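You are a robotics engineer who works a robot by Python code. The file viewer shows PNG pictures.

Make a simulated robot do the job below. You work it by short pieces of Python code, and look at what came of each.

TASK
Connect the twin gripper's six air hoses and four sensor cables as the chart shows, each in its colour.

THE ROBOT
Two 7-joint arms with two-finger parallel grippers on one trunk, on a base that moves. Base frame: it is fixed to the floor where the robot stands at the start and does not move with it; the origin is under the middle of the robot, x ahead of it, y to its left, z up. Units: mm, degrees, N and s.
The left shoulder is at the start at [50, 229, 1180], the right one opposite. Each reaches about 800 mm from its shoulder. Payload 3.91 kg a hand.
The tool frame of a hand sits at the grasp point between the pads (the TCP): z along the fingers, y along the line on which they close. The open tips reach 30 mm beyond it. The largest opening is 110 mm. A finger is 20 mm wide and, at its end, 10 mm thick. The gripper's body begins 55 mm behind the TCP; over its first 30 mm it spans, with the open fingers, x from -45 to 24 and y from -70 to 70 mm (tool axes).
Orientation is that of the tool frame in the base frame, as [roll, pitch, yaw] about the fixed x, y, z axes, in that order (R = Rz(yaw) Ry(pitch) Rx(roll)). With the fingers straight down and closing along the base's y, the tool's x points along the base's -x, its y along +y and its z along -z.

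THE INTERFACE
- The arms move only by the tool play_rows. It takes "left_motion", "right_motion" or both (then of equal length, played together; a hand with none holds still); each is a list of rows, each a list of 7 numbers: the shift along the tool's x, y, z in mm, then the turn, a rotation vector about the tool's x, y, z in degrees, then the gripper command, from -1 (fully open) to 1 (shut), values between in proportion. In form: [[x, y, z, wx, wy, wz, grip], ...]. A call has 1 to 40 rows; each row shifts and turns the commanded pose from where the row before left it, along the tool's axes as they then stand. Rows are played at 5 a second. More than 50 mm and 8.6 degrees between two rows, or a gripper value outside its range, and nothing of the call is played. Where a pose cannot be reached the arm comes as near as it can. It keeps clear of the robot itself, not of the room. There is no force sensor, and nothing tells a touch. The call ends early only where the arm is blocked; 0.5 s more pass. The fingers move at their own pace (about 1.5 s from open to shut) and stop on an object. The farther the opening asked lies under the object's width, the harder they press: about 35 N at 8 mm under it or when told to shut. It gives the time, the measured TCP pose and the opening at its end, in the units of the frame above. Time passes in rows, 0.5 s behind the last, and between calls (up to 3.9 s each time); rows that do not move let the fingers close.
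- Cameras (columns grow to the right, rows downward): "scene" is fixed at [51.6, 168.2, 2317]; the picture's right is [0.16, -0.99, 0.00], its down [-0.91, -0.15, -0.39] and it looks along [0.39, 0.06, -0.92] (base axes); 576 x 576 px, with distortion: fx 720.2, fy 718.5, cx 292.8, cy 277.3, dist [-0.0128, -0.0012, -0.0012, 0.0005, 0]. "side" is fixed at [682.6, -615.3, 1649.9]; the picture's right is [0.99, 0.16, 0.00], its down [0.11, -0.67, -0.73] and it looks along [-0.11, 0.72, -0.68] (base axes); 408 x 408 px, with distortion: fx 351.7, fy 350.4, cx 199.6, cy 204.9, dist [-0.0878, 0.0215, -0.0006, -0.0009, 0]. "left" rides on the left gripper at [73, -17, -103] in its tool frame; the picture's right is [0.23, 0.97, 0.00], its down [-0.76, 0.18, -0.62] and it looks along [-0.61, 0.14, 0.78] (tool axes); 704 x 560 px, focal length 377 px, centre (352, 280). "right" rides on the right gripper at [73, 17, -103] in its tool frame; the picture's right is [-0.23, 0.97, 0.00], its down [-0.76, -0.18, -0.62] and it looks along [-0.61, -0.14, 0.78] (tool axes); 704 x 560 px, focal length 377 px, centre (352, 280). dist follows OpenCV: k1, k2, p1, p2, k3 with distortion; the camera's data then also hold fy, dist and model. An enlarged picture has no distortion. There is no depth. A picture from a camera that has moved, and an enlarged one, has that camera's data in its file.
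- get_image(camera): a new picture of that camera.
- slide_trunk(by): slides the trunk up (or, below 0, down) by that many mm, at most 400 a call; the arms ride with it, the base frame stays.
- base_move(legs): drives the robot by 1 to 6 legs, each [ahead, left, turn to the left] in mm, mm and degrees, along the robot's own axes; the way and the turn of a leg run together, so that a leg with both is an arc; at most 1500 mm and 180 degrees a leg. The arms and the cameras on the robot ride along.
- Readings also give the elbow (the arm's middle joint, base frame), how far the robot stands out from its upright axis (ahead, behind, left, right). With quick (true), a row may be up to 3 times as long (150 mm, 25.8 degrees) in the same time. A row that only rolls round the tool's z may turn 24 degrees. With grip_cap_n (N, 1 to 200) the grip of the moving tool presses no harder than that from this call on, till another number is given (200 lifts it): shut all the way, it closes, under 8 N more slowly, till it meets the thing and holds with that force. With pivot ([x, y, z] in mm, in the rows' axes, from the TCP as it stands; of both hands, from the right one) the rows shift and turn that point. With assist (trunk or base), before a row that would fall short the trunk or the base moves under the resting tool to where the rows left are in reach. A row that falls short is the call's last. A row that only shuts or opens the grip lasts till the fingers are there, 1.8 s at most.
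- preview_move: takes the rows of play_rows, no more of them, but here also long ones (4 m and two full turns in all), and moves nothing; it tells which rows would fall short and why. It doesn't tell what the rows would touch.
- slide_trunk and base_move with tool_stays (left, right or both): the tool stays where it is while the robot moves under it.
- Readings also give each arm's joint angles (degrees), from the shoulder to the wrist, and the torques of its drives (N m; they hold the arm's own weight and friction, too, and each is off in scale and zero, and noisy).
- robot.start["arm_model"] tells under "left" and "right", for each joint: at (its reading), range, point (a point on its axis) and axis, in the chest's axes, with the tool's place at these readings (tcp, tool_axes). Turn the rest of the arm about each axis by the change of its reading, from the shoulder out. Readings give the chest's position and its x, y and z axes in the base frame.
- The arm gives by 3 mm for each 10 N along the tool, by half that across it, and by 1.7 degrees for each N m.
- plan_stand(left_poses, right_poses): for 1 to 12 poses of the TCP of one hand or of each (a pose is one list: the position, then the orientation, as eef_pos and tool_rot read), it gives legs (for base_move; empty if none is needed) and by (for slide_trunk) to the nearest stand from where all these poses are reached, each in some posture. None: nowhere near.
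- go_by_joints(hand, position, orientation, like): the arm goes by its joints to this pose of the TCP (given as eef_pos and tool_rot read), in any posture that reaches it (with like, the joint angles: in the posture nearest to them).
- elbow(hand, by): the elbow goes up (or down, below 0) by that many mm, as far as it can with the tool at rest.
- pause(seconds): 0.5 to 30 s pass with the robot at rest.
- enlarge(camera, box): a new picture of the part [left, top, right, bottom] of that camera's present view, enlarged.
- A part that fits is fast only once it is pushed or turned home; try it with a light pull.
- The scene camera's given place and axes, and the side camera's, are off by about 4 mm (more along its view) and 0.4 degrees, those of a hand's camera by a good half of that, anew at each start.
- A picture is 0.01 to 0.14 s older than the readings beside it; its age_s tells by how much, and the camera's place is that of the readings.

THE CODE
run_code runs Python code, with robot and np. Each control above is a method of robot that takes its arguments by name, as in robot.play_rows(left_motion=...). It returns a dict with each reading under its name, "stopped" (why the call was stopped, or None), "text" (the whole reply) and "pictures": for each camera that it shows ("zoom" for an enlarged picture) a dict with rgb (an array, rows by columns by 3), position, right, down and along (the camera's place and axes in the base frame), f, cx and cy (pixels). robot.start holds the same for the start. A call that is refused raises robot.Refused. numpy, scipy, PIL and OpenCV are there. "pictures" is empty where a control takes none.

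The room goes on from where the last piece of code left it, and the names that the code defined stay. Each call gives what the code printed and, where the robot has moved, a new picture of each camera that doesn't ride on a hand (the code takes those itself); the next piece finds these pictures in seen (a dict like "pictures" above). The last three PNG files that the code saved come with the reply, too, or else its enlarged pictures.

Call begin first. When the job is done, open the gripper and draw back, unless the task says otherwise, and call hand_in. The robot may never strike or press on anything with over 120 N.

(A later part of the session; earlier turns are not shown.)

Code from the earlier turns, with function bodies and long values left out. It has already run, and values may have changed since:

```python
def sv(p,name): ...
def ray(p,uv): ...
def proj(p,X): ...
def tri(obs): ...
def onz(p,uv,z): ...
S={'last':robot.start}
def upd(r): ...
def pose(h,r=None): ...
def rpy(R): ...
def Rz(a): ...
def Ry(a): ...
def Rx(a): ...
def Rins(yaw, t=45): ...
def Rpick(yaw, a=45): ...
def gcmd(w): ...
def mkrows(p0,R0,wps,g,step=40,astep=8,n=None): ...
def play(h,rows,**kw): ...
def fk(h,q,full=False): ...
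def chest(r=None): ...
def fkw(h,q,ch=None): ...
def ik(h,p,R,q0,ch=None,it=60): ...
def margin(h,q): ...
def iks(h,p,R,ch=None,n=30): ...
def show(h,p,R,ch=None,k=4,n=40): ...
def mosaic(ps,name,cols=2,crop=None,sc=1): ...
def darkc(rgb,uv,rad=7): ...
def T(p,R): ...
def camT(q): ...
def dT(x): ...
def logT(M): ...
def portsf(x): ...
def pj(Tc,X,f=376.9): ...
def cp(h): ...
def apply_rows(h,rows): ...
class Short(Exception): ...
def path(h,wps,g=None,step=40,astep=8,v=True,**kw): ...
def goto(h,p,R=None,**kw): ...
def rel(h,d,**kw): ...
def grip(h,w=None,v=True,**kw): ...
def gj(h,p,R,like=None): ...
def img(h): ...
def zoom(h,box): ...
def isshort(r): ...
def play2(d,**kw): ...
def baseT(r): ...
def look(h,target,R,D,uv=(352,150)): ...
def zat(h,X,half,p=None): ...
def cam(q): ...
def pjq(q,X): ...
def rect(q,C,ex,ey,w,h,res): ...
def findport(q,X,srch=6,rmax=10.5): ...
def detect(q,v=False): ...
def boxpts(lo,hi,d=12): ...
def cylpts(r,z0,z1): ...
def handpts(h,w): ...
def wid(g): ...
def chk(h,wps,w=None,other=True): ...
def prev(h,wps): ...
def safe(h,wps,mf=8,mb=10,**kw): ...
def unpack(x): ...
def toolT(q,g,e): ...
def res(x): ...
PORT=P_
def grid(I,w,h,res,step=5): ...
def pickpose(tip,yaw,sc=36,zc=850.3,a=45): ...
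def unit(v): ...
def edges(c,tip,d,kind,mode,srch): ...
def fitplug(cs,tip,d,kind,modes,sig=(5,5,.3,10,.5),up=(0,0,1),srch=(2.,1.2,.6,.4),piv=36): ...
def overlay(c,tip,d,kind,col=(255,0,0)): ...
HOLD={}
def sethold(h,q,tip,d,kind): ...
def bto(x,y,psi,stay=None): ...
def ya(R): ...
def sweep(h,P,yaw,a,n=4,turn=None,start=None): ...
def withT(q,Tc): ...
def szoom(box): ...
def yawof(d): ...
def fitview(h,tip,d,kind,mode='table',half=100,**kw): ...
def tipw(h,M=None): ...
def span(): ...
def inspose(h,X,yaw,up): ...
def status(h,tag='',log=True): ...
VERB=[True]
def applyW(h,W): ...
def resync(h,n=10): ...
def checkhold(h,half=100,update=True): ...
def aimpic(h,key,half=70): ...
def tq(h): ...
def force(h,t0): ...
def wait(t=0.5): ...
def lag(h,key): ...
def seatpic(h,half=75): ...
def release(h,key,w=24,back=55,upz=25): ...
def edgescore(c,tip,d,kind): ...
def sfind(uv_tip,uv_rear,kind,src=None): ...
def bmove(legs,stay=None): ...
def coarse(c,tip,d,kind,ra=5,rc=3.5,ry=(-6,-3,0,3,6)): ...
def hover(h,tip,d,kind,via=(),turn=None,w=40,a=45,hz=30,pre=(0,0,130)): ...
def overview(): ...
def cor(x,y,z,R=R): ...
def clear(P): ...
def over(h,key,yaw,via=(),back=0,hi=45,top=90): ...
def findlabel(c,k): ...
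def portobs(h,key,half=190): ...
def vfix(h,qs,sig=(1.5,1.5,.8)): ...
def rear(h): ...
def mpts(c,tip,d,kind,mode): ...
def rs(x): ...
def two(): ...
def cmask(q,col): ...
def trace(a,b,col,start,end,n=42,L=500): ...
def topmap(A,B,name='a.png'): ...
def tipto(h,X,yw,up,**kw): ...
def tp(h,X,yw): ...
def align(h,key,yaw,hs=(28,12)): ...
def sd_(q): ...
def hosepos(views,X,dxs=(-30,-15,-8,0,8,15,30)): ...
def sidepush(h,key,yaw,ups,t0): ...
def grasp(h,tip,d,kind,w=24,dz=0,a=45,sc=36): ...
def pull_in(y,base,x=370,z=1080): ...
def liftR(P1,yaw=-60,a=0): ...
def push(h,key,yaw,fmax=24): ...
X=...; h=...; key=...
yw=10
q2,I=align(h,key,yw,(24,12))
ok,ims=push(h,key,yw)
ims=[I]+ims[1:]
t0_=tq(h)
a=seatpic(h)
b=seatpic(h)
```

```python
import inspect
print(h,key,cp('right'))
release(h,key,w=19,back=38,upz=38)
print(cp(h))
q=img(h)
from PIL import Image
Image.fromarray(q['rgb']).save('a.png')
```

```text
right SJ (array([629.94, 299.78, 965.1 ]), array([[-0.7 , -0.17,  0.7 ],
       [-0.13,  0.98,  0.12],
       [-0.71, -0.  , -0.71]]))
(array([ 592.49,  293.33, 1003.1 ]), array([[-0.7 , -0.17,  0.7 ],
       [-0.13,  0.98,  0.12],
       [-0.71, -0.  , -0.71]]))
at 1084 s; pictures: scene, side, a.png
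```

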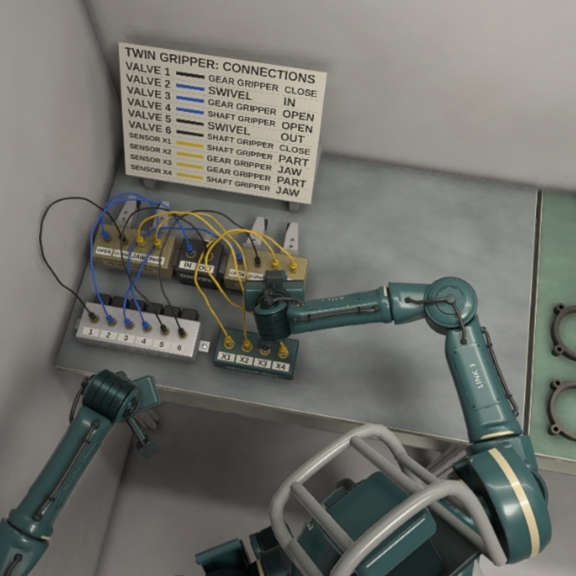

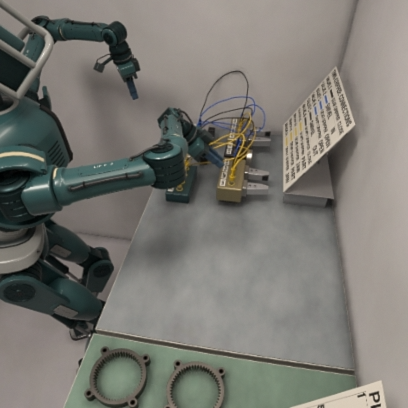

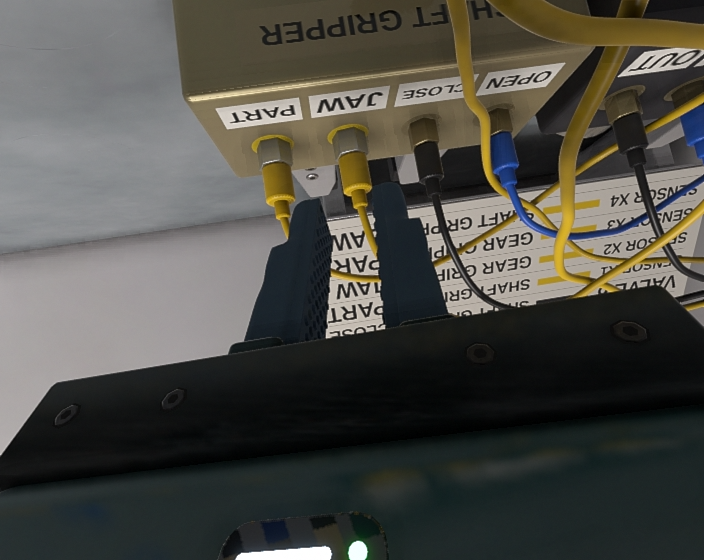

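```python
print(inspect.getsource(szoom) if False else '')
a=robot.enlarge(camera='scene',box=[180,190,340,390])['pictures']['zoom']
b=robot.enlarge(camera='side',box=[140,85,270,215])['pictures']['zoom']
Image.fromarray(a['rgb']).save('a.png');Image.fromarray(b['rgb']).save('b.png')
```

```text
at 1084 s; pictures: a.png, b.png
```

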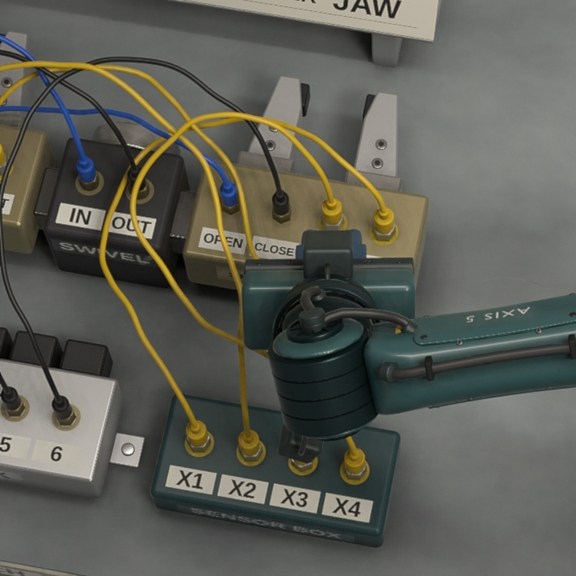

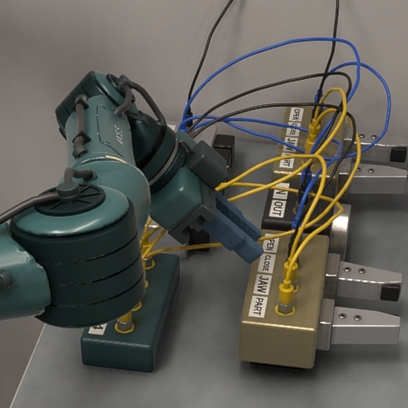

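```python
P,R=cp(h); P0=P.copy()
safe(h,[(P+[-5,-5,50],R)],step=15,mf=3,mb=3)
print(cp(h)[0])
q=img(h);Image.fromarray(q['rgb']).save('a.png')
b=robot.enlarge(camera='side',box=[140,85,270,215])['pictures']['zoom'];Image.fromarray(b['rgb']).save('b.png')
```

```text
[ 587.49  288.33 1053.1 ]
at 1086 s; pictures: scene, side, a.png, b.png
```

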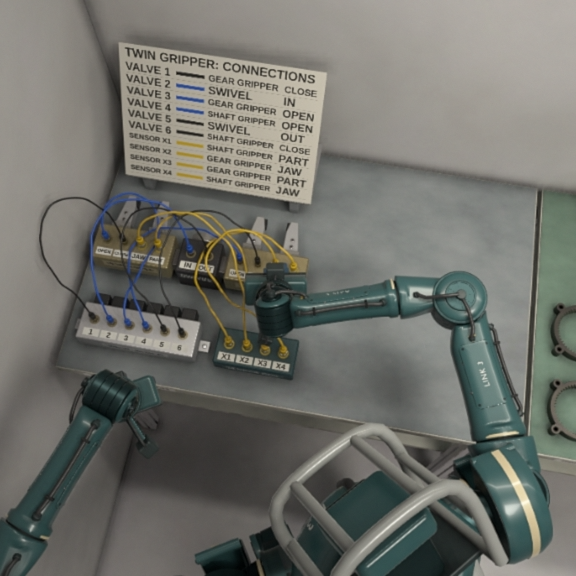

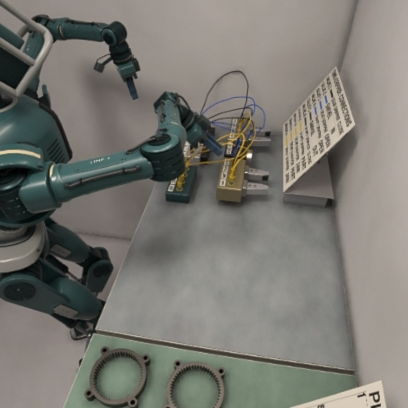

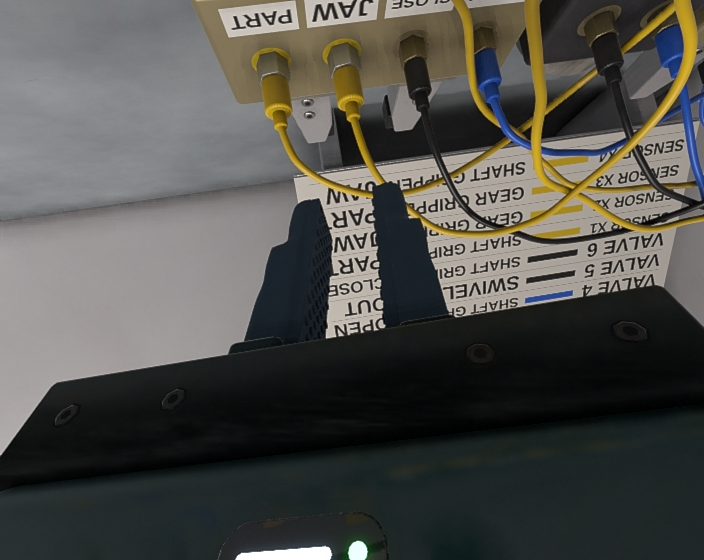

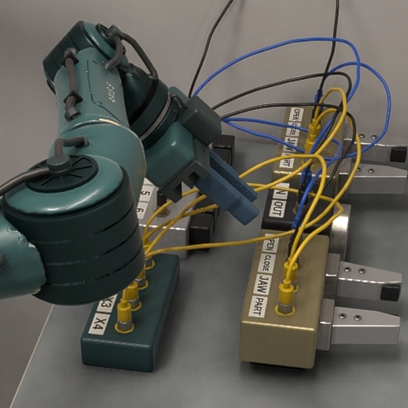

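```python
safe(h,[(P0+[-10,-20,130],R)],step=15,mf=3,mb=3)
q=img(h);Image.fromarray(q['rgb'][::-1,::-1]).save('a.png')
safe(h,[([590,100,1140],Rins(45,25)),([570,-100,1130],Rins(50,25))])
print(cp(h)[0])
overview()
```

```text
[ 570. -100. 1130.]
at 1090 s; pictures: scene, side, a.png, b.png
```

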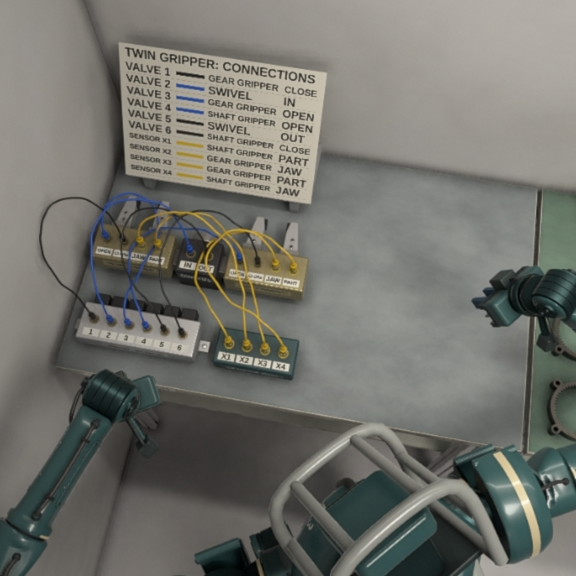

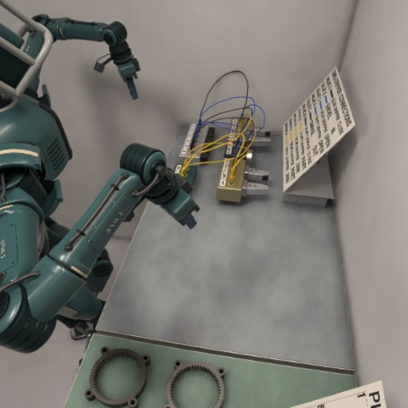

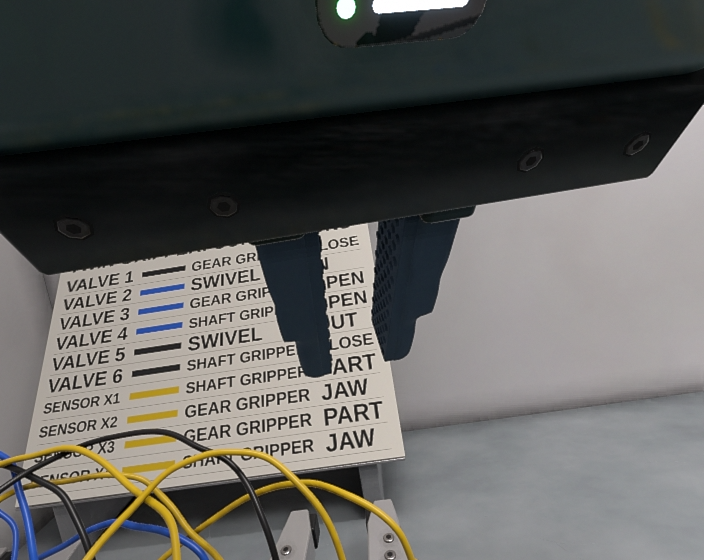

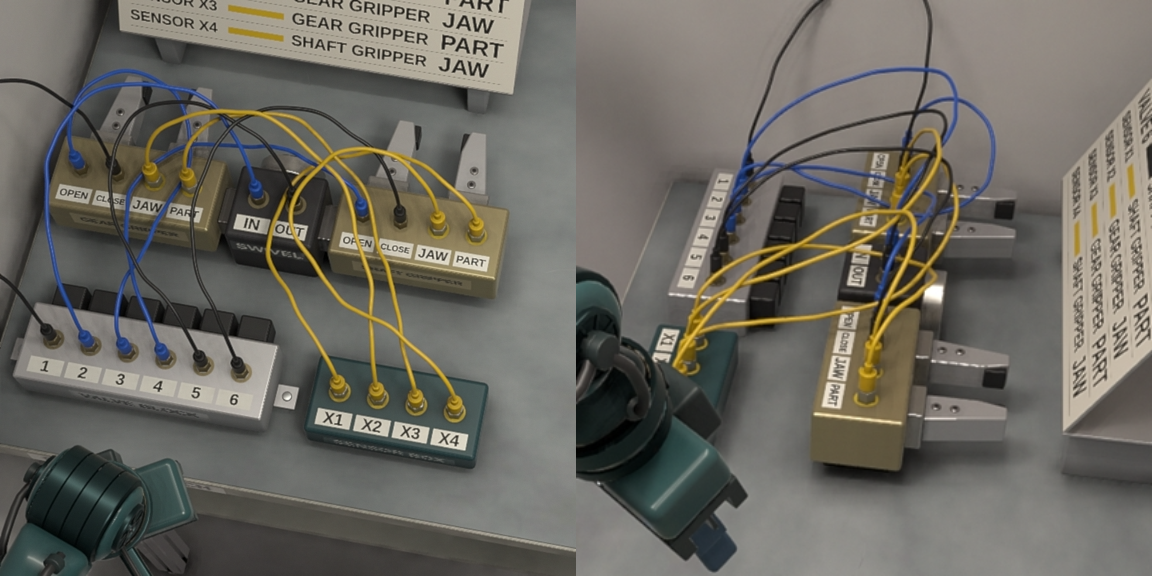

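```python
print({k:np.round(v,1).tolist() for k,v in PORT.items()})
a=robot.enlarge(camera='scene',box=[110,30,335,215])['pictures']['zoom']
Image.fromarray(a['rgb']).save('a.png')
```

```text
{'V1': [488.0, 660.9, 895.4], 'V2': [487.3, 622.9, 895.4], 'V3': [486.5, 585.0, 895.4], 'V4': [485.7, 547.0, 895.4], 'V5': [485.0, 509.0, 895.4], 'V6': [484.2, 471.0, 895.4], 'X1': [482.3, 373.0, 890.4], 'X2': [481.5, 335.0, 890.4], 'X3': [480.7, 297.0, 890.4], 'X4': [480.0, 259.0, 890.4], 'GO': [658.3, 669.5, 930.5], 'GC': [657.5, 631.5, 930.5], 'GJ': [656.7, 593.5, 930.5], 'GP': [656.0, 555.5, 930.5], 'IN': [654.6, 486.5, 930.5], 'OUT': [653.8, 448.5, 930.5], 'SO': [652.4, 379.6, 930.5], 'SC': [651.6, 341.6, 930.5], 'SJ': [650.9, 303.6, 930.5], 'SP': [650.1, 265.6, 930.5]}
at 1090 s; pictures: a.png
```

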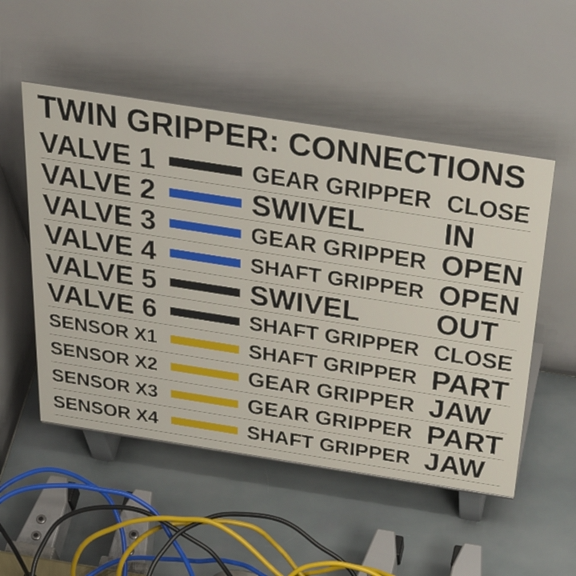

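```python
print(cp('left'))
hl='left'
for yaw,t,P in [(25,35,[370,540,1040]),(30,35,[370,540,1040]),(20,35,[370,530,1040]),(30,25,[360,530,1030])]:
    w=[(np.array(P,float),Rins(yaw,t))]
    print(yaw,t,P,chk(hl,w,25),prev(hl,w)[:300])
```

```text
(array([ 280.,  480., 1130.]), array([[-0.85, -0.5 ,  0.15],
       [-0.49,  0.87,  0.09],
       [-0.17,  0.  , -0.98]]))
25 35 [370, 540, 1040] ((113.7, 'plug V4'), (143.6, 'wall'), 514) every row is in reach
30 35 [370, 540, 1040] ((112.8, 'plug V4'), (147.3, 'wall'), 514) every row is in reach
20 35 [370, 530, 1040] ((113.0, 'plug V5'), (150.3, 'wall'), 514) every row is in reach
30 25 [360, 530, 1030] ((112.0, 'plug V5'), (152.1, 'wall'), 514) every row is in reach
at 1090 s; pictures: scene, side
```

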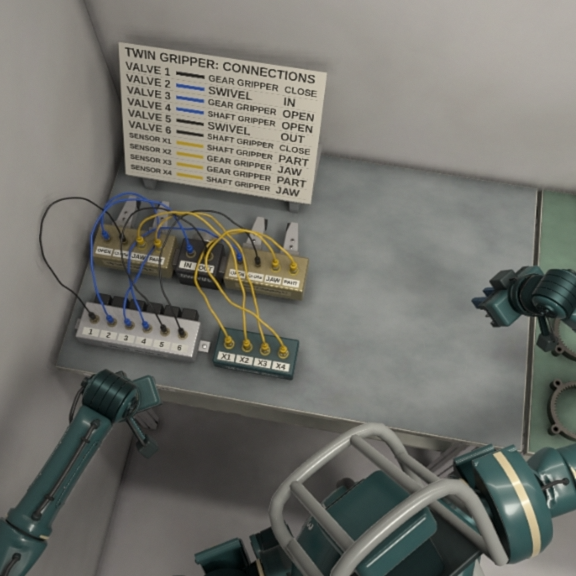

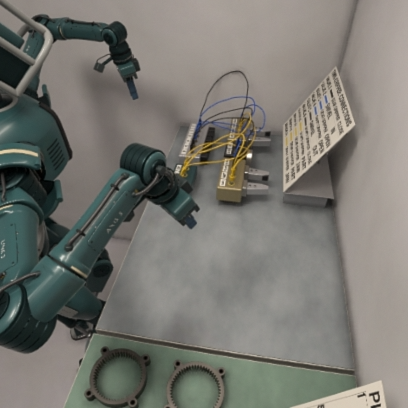

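```python
safe(hl,[(np.array([375,540,1030.]),Rins(22,40))])
q=img(hl);Image.fromarray(q['rgb'][::-1,::-1]).save('a.png')
c=cam(q);print(c['position'])
ims=[]
for k in ['V1','V2','V3','V4','V5','V6']:
    z=zat(hl,PORT[k]+[0,0,15],50,c);ims.append(z['rgb'][::-1,::-1][:,130:574])
mosaic(ims,'b.png',cols=3)
print({k:S['last'][k] for k in S['last'] if 'elbow' in k})
```

```text
[ 269.02  480.25 1062.06]
{'left_elbow': [-24.3, 562.8, 1234.7], 'right_elbow': [385.3, -404.7, 1186.5]}
at 1091 s; pictures: scene, side, a.png, b.png
```

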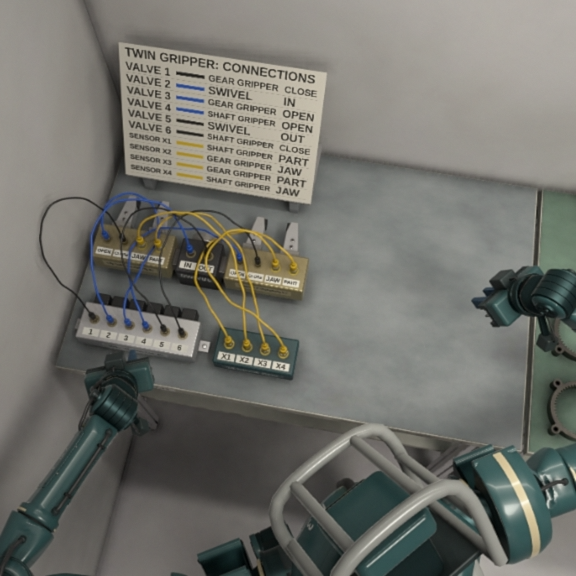

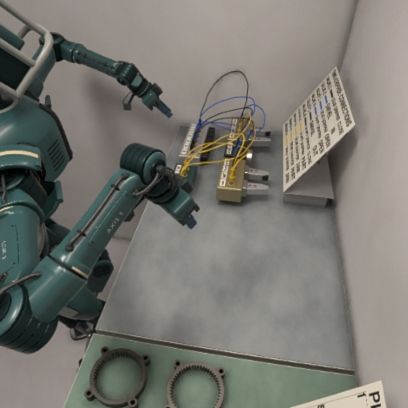

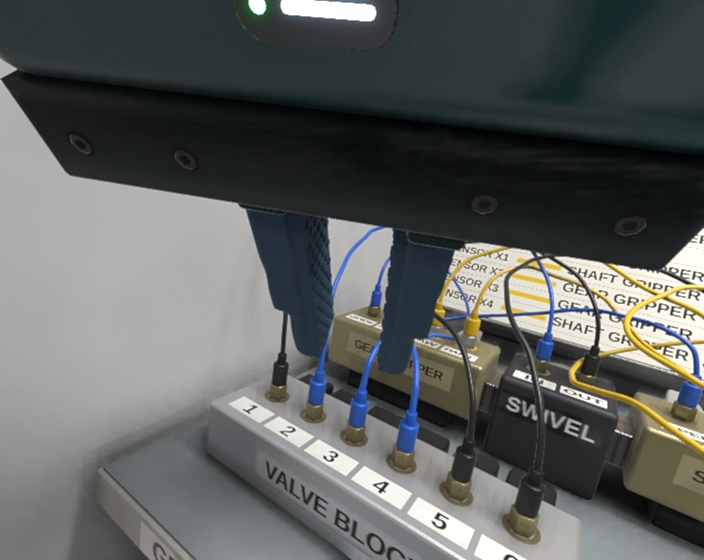

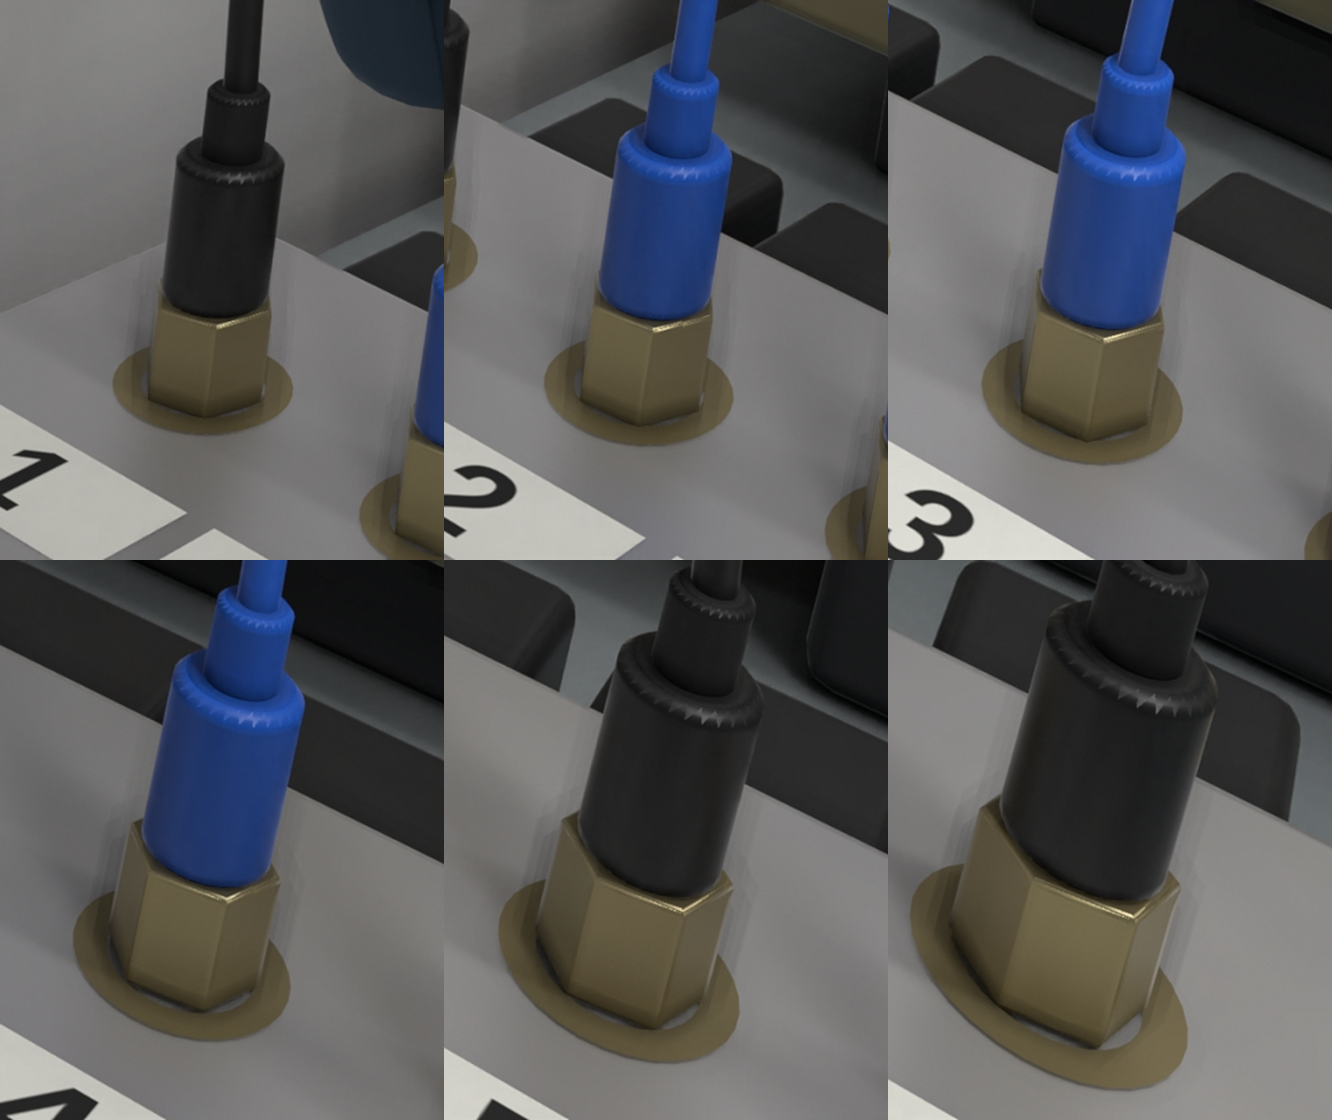

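```python
safe(hl,[(np.array([390,540,1065.]),Rins(22,50))])
q=img(hl);Image.fromarray(q['rgb'][::-1,::-1]).save('a.png')
c=cam(q);print(c['position'])
ims=[]
for k in ['GO','GC','GJ','GP','IN','OUT']:
    z=zat(hl,PORT[k]+[0,0,15],36,c);ims.append(z['rgb'][::-1,::-1][:,130:574])
mosaic(ims,'b.png',cols=3)
```

```text
[ 280.55  478.85 1075.62]
at 1092 s; pictures: scene, side, a.png, b.png
```

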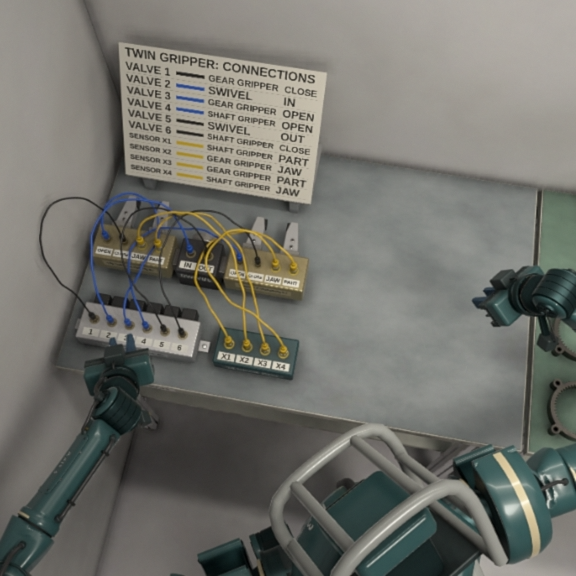

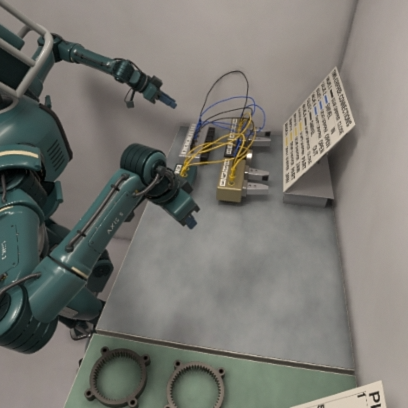

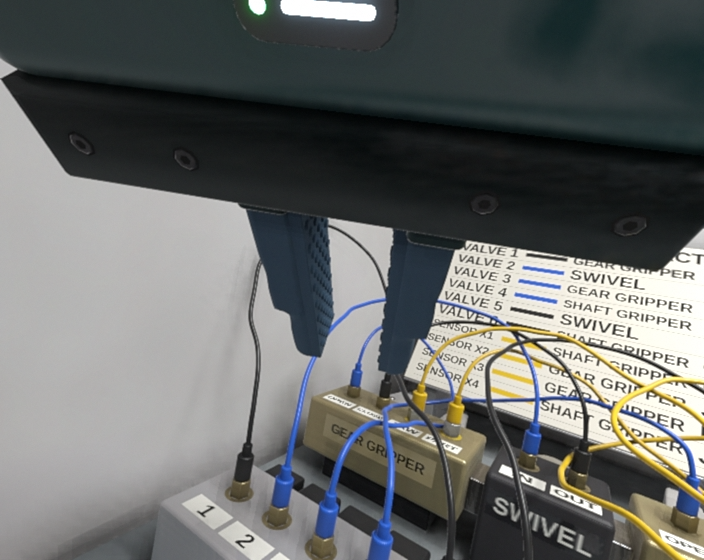

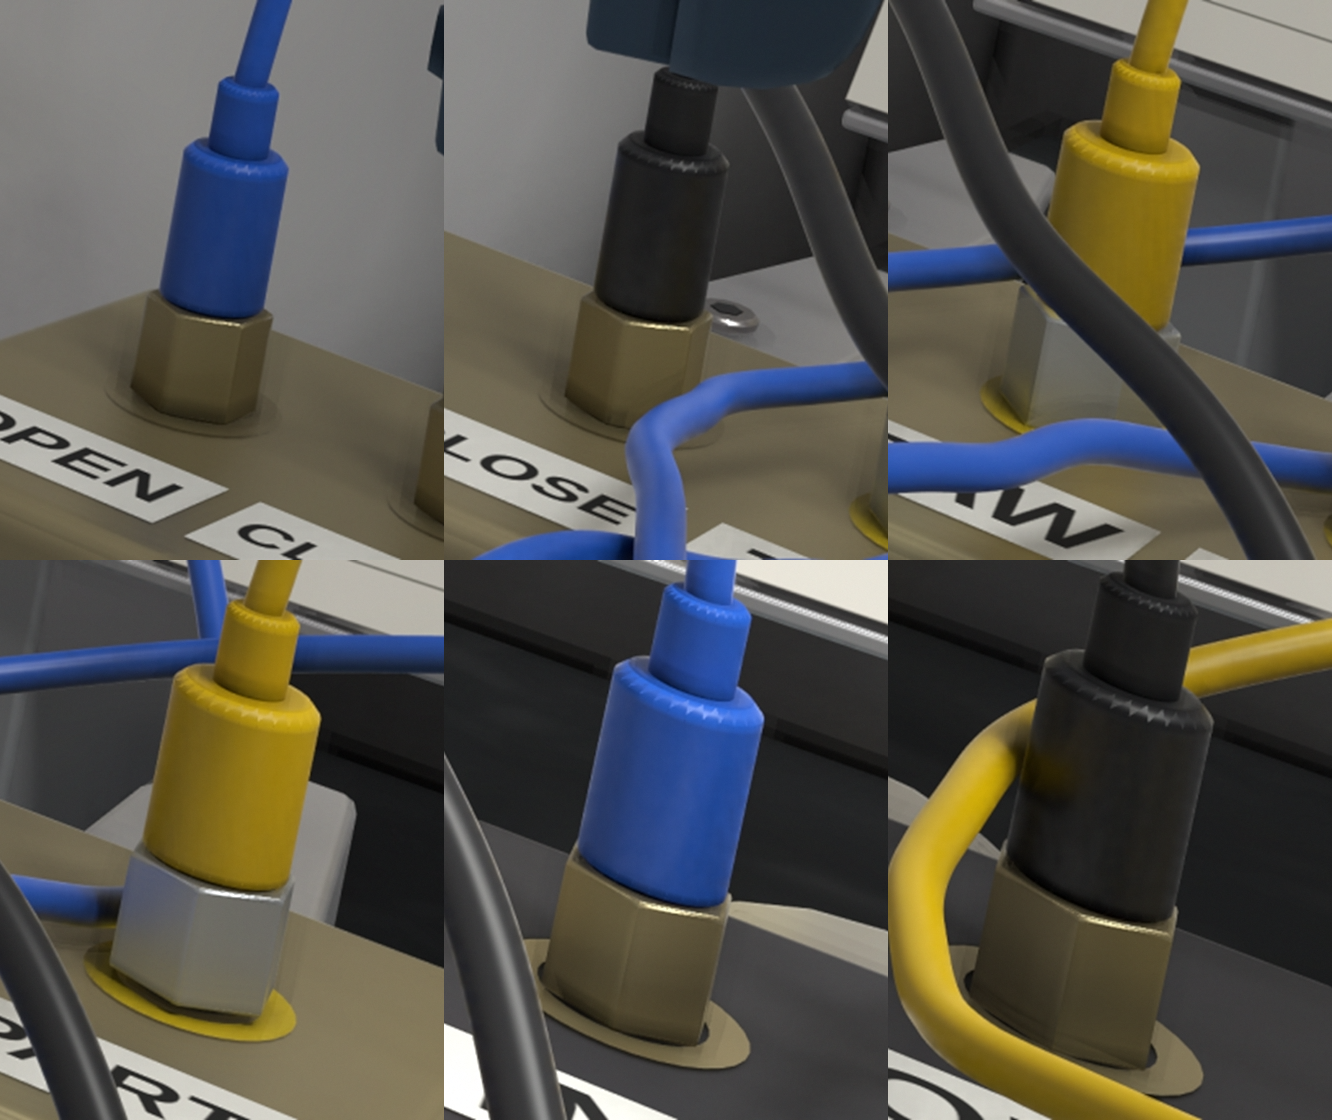

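```python
safe(hl,[(np.array([400,575,1100.]),Rins(18,50))])
q=img(hl);Image.fromarray(q['rgb'][::-1,::-1]).save('a.png')
c=cam(q);print(c['position'])
ims=[];ZL={}
for k in ['GO','GC','GJ','GP','IN','OUT']:
    z=zat(hl,PORT[k]+[0,0,12],30,c);ZL[k]=z;ims.append(z['rgb'][::-1,::-1][:,130:574])
mosaic(ims,'b.png',cols=3)
print({k:S['last'][k] for k in S['last'] if 'elbow' in k})
print(ZL['GP'].keys())
```

```text
[ 286.55  521.64 1110.62]
{'left_elbow': [-37.3, 562.5, 1237.6], 'right_elbow': [385.3, -404.7, 1186.5]}
dict_keys(['position', 'right', 'down', 'along', 'f', 'cx', 'cy', 'age_s', 'rgb', 'pose', 'hand', 'cm'])
at 1094 s; pictures: scene, side, a.png, b.png
```

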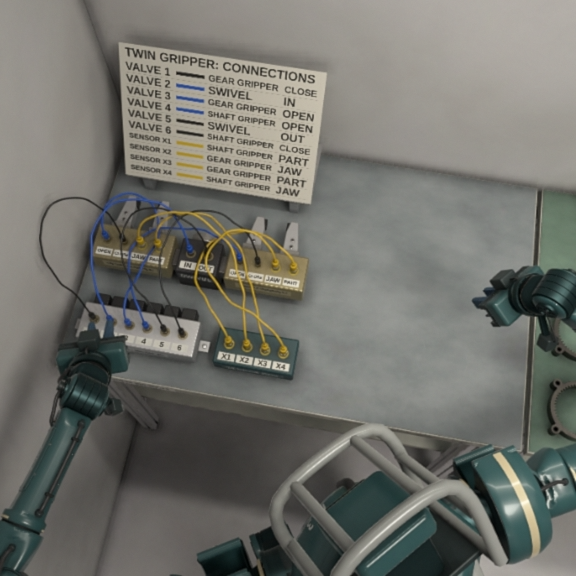

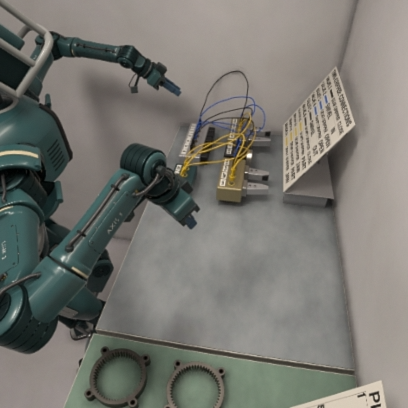

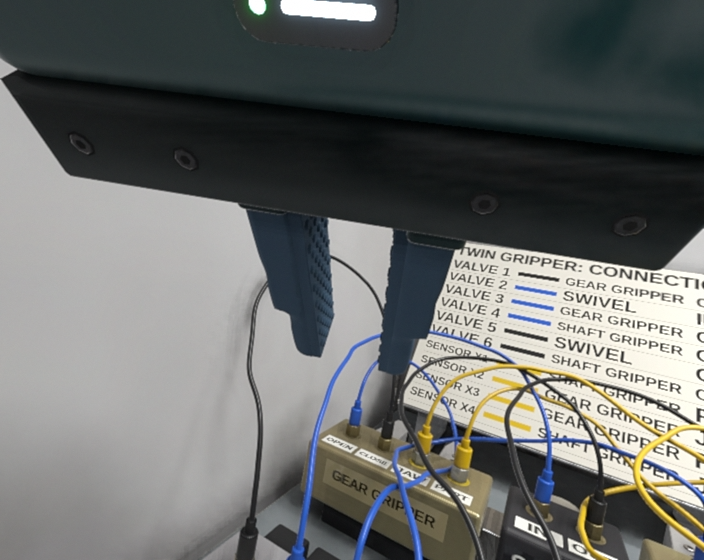

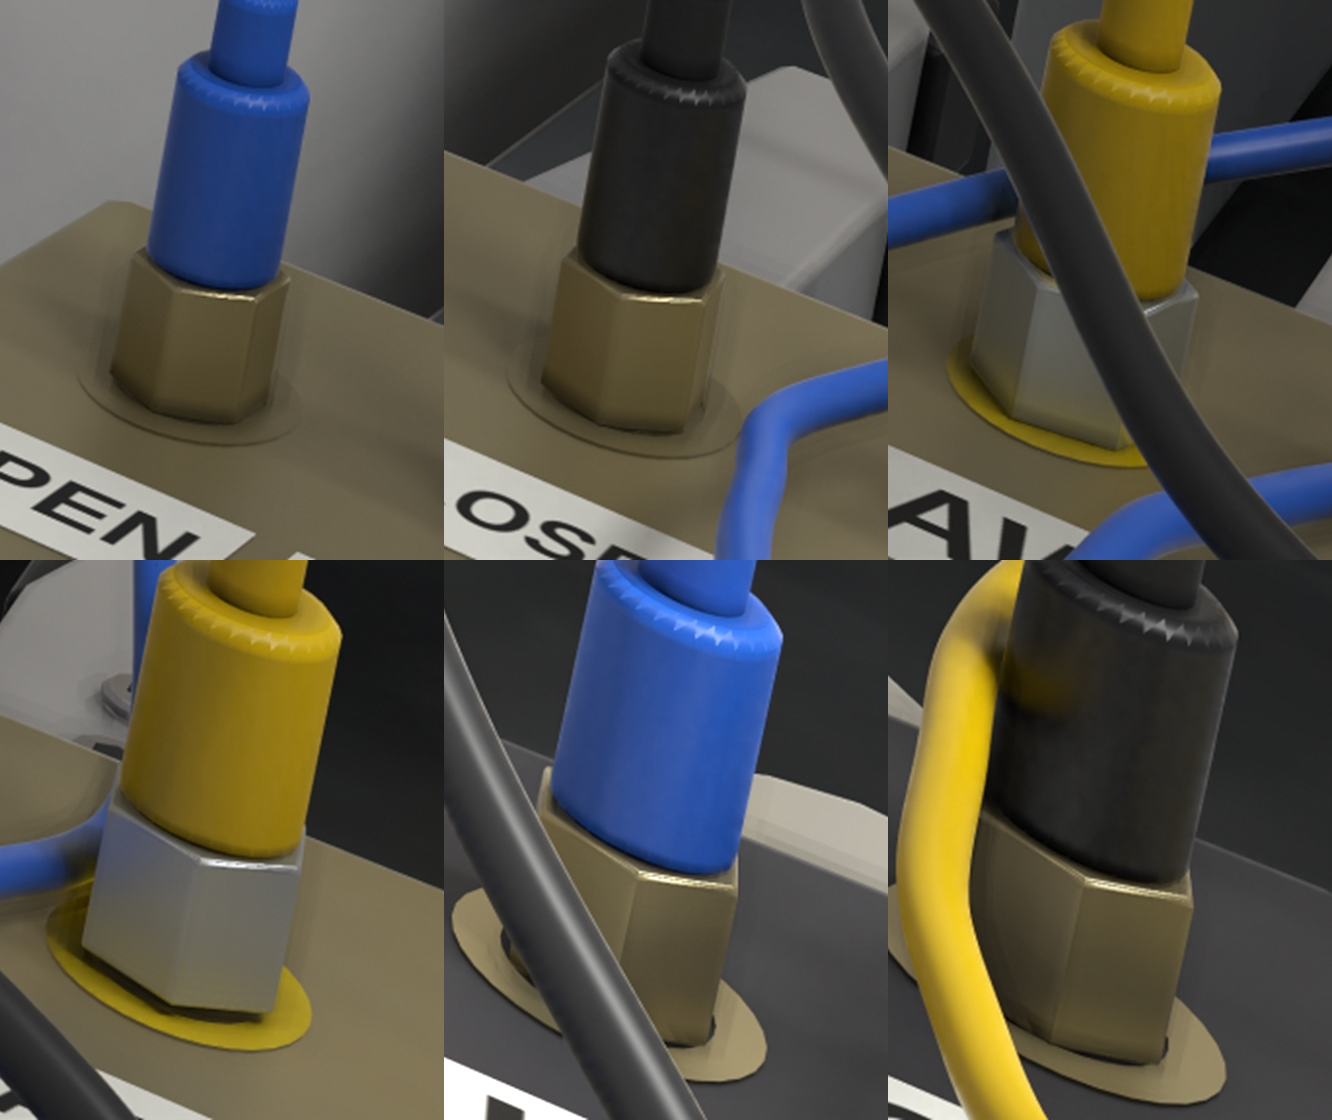

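```python
w=[(np.array([370,480,1090.]),Rins(5,45)),(np.array([370,360,1050.]),Rins(-10,40))]
print(chk(hl,w,25),prev(hl,w)[:300])
safe(hl,w)
q=img(hl);Image.fromarray(q['rgb'][::-1,::-1]).save('a.png')
c=cam(q);print(c['position'])
ims=[]
for k in ['X1','X2','X3','X4']:
    z=zat(hl,PORT[k]+[0,0,12],44,c);ZL[k]=z;ims.append(z['rgb'][::-1,::-1][:,130:574])
for k in ['SO','SC','SJ','SP']:
    z=zat(hl,PORT[k]+[0,0,12],30,c);ZL[k]=z;ims.append(z['rgb'][::-1,::-1][:,130:574])
mosaic(ims,'b.png',cols=4)
```

```text
((124.9, 'plug X1'), (120.6, 'wall'), 400) every row is in reach
[ 248.46  365.49 1082.06]
at 1096 s; pictures: scene, side, a.png, b.png
```

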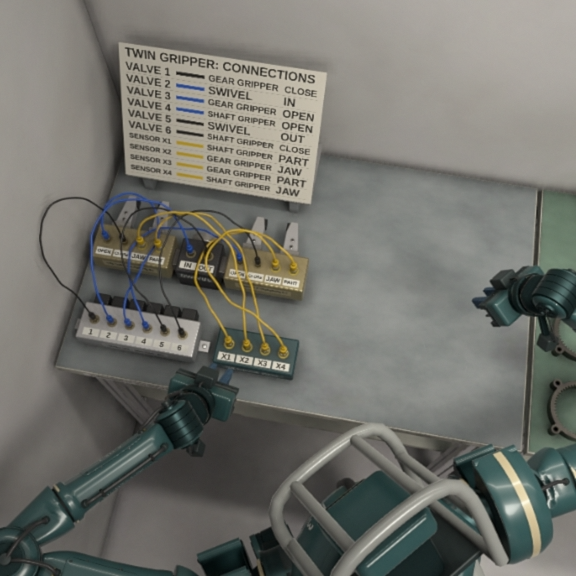

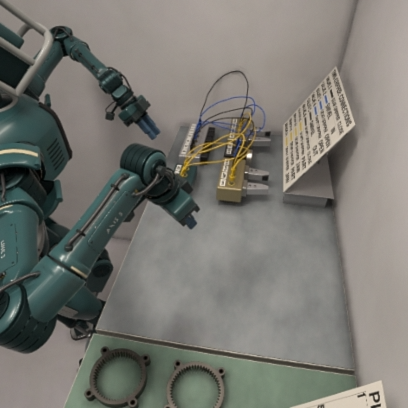

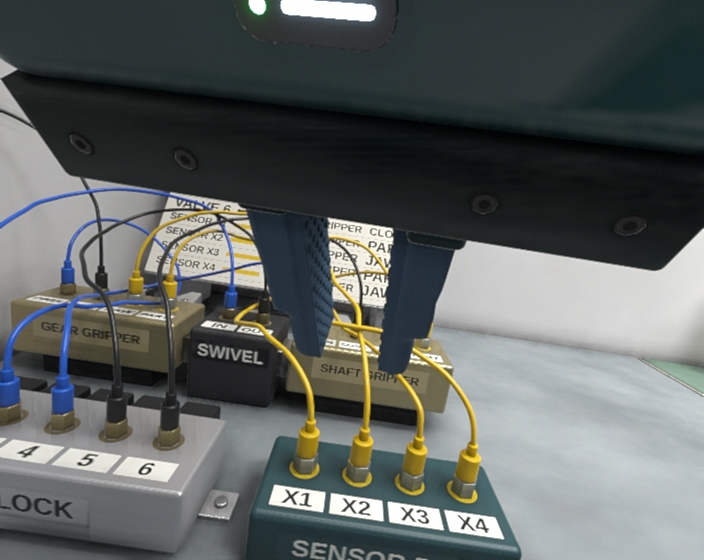

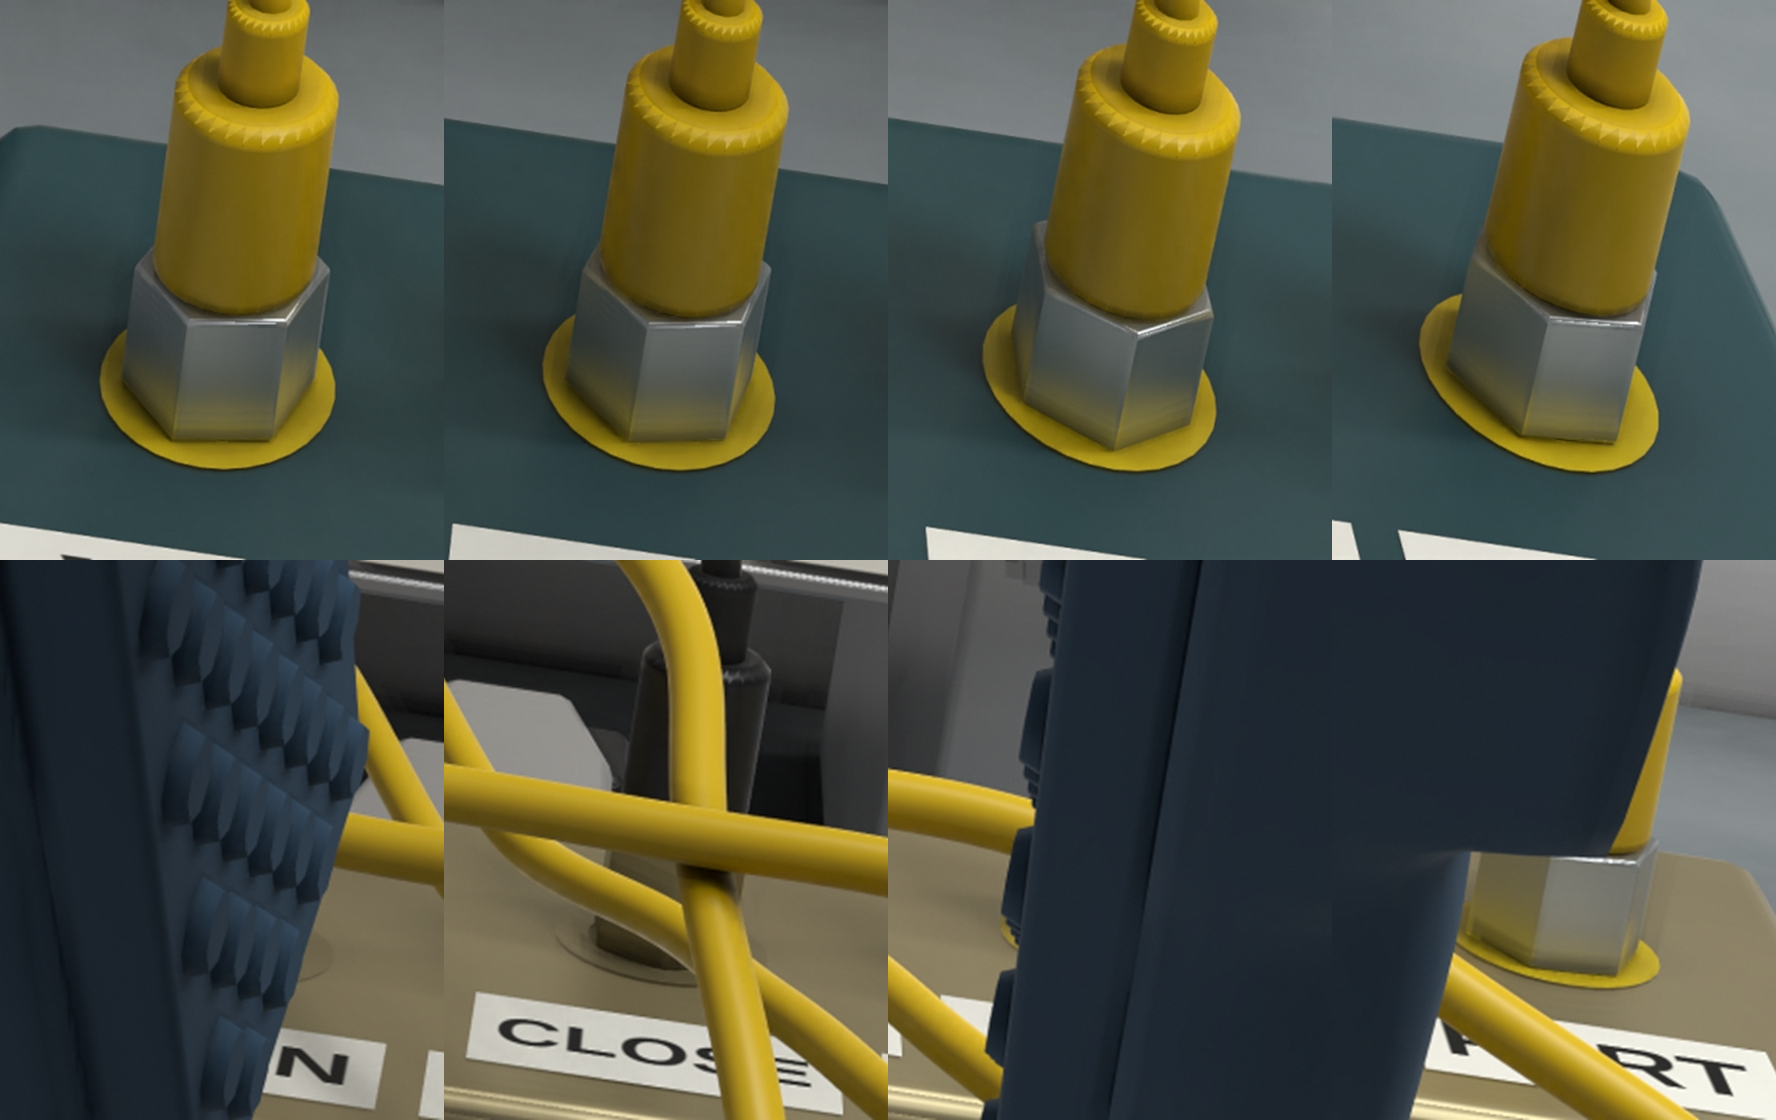

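```python
w=[(np.array([410,340,1120.]),Rins(-10,48))]
safe(hl,w)
q=img(hl);Image.fromarray(q['rgb'][::-1,::-1]).save('a.png')
c=cam(q);print(c['position'])
ims=[]
for k in ['SO','SC','SJ','SP']:
    z=zat(hl,PORT[k]+[0,0,12],30,c);ZL[k]=z;ims.append(z['rgb'][::-1,::-1][:,130:574])
for k in ['GJ','GP','IN','OUT']:
    z=zat(hl,PORT[k]+[0,0,12],36,c);ims.append(z['rgb'][::-1,::-1][:,130:574])
mosaic(ims,'b.png',cols=4)
```

```text
[ 285.22  346.06 1134.96]
at 1098 s; pictures: scene, side, a.png, b.png
```

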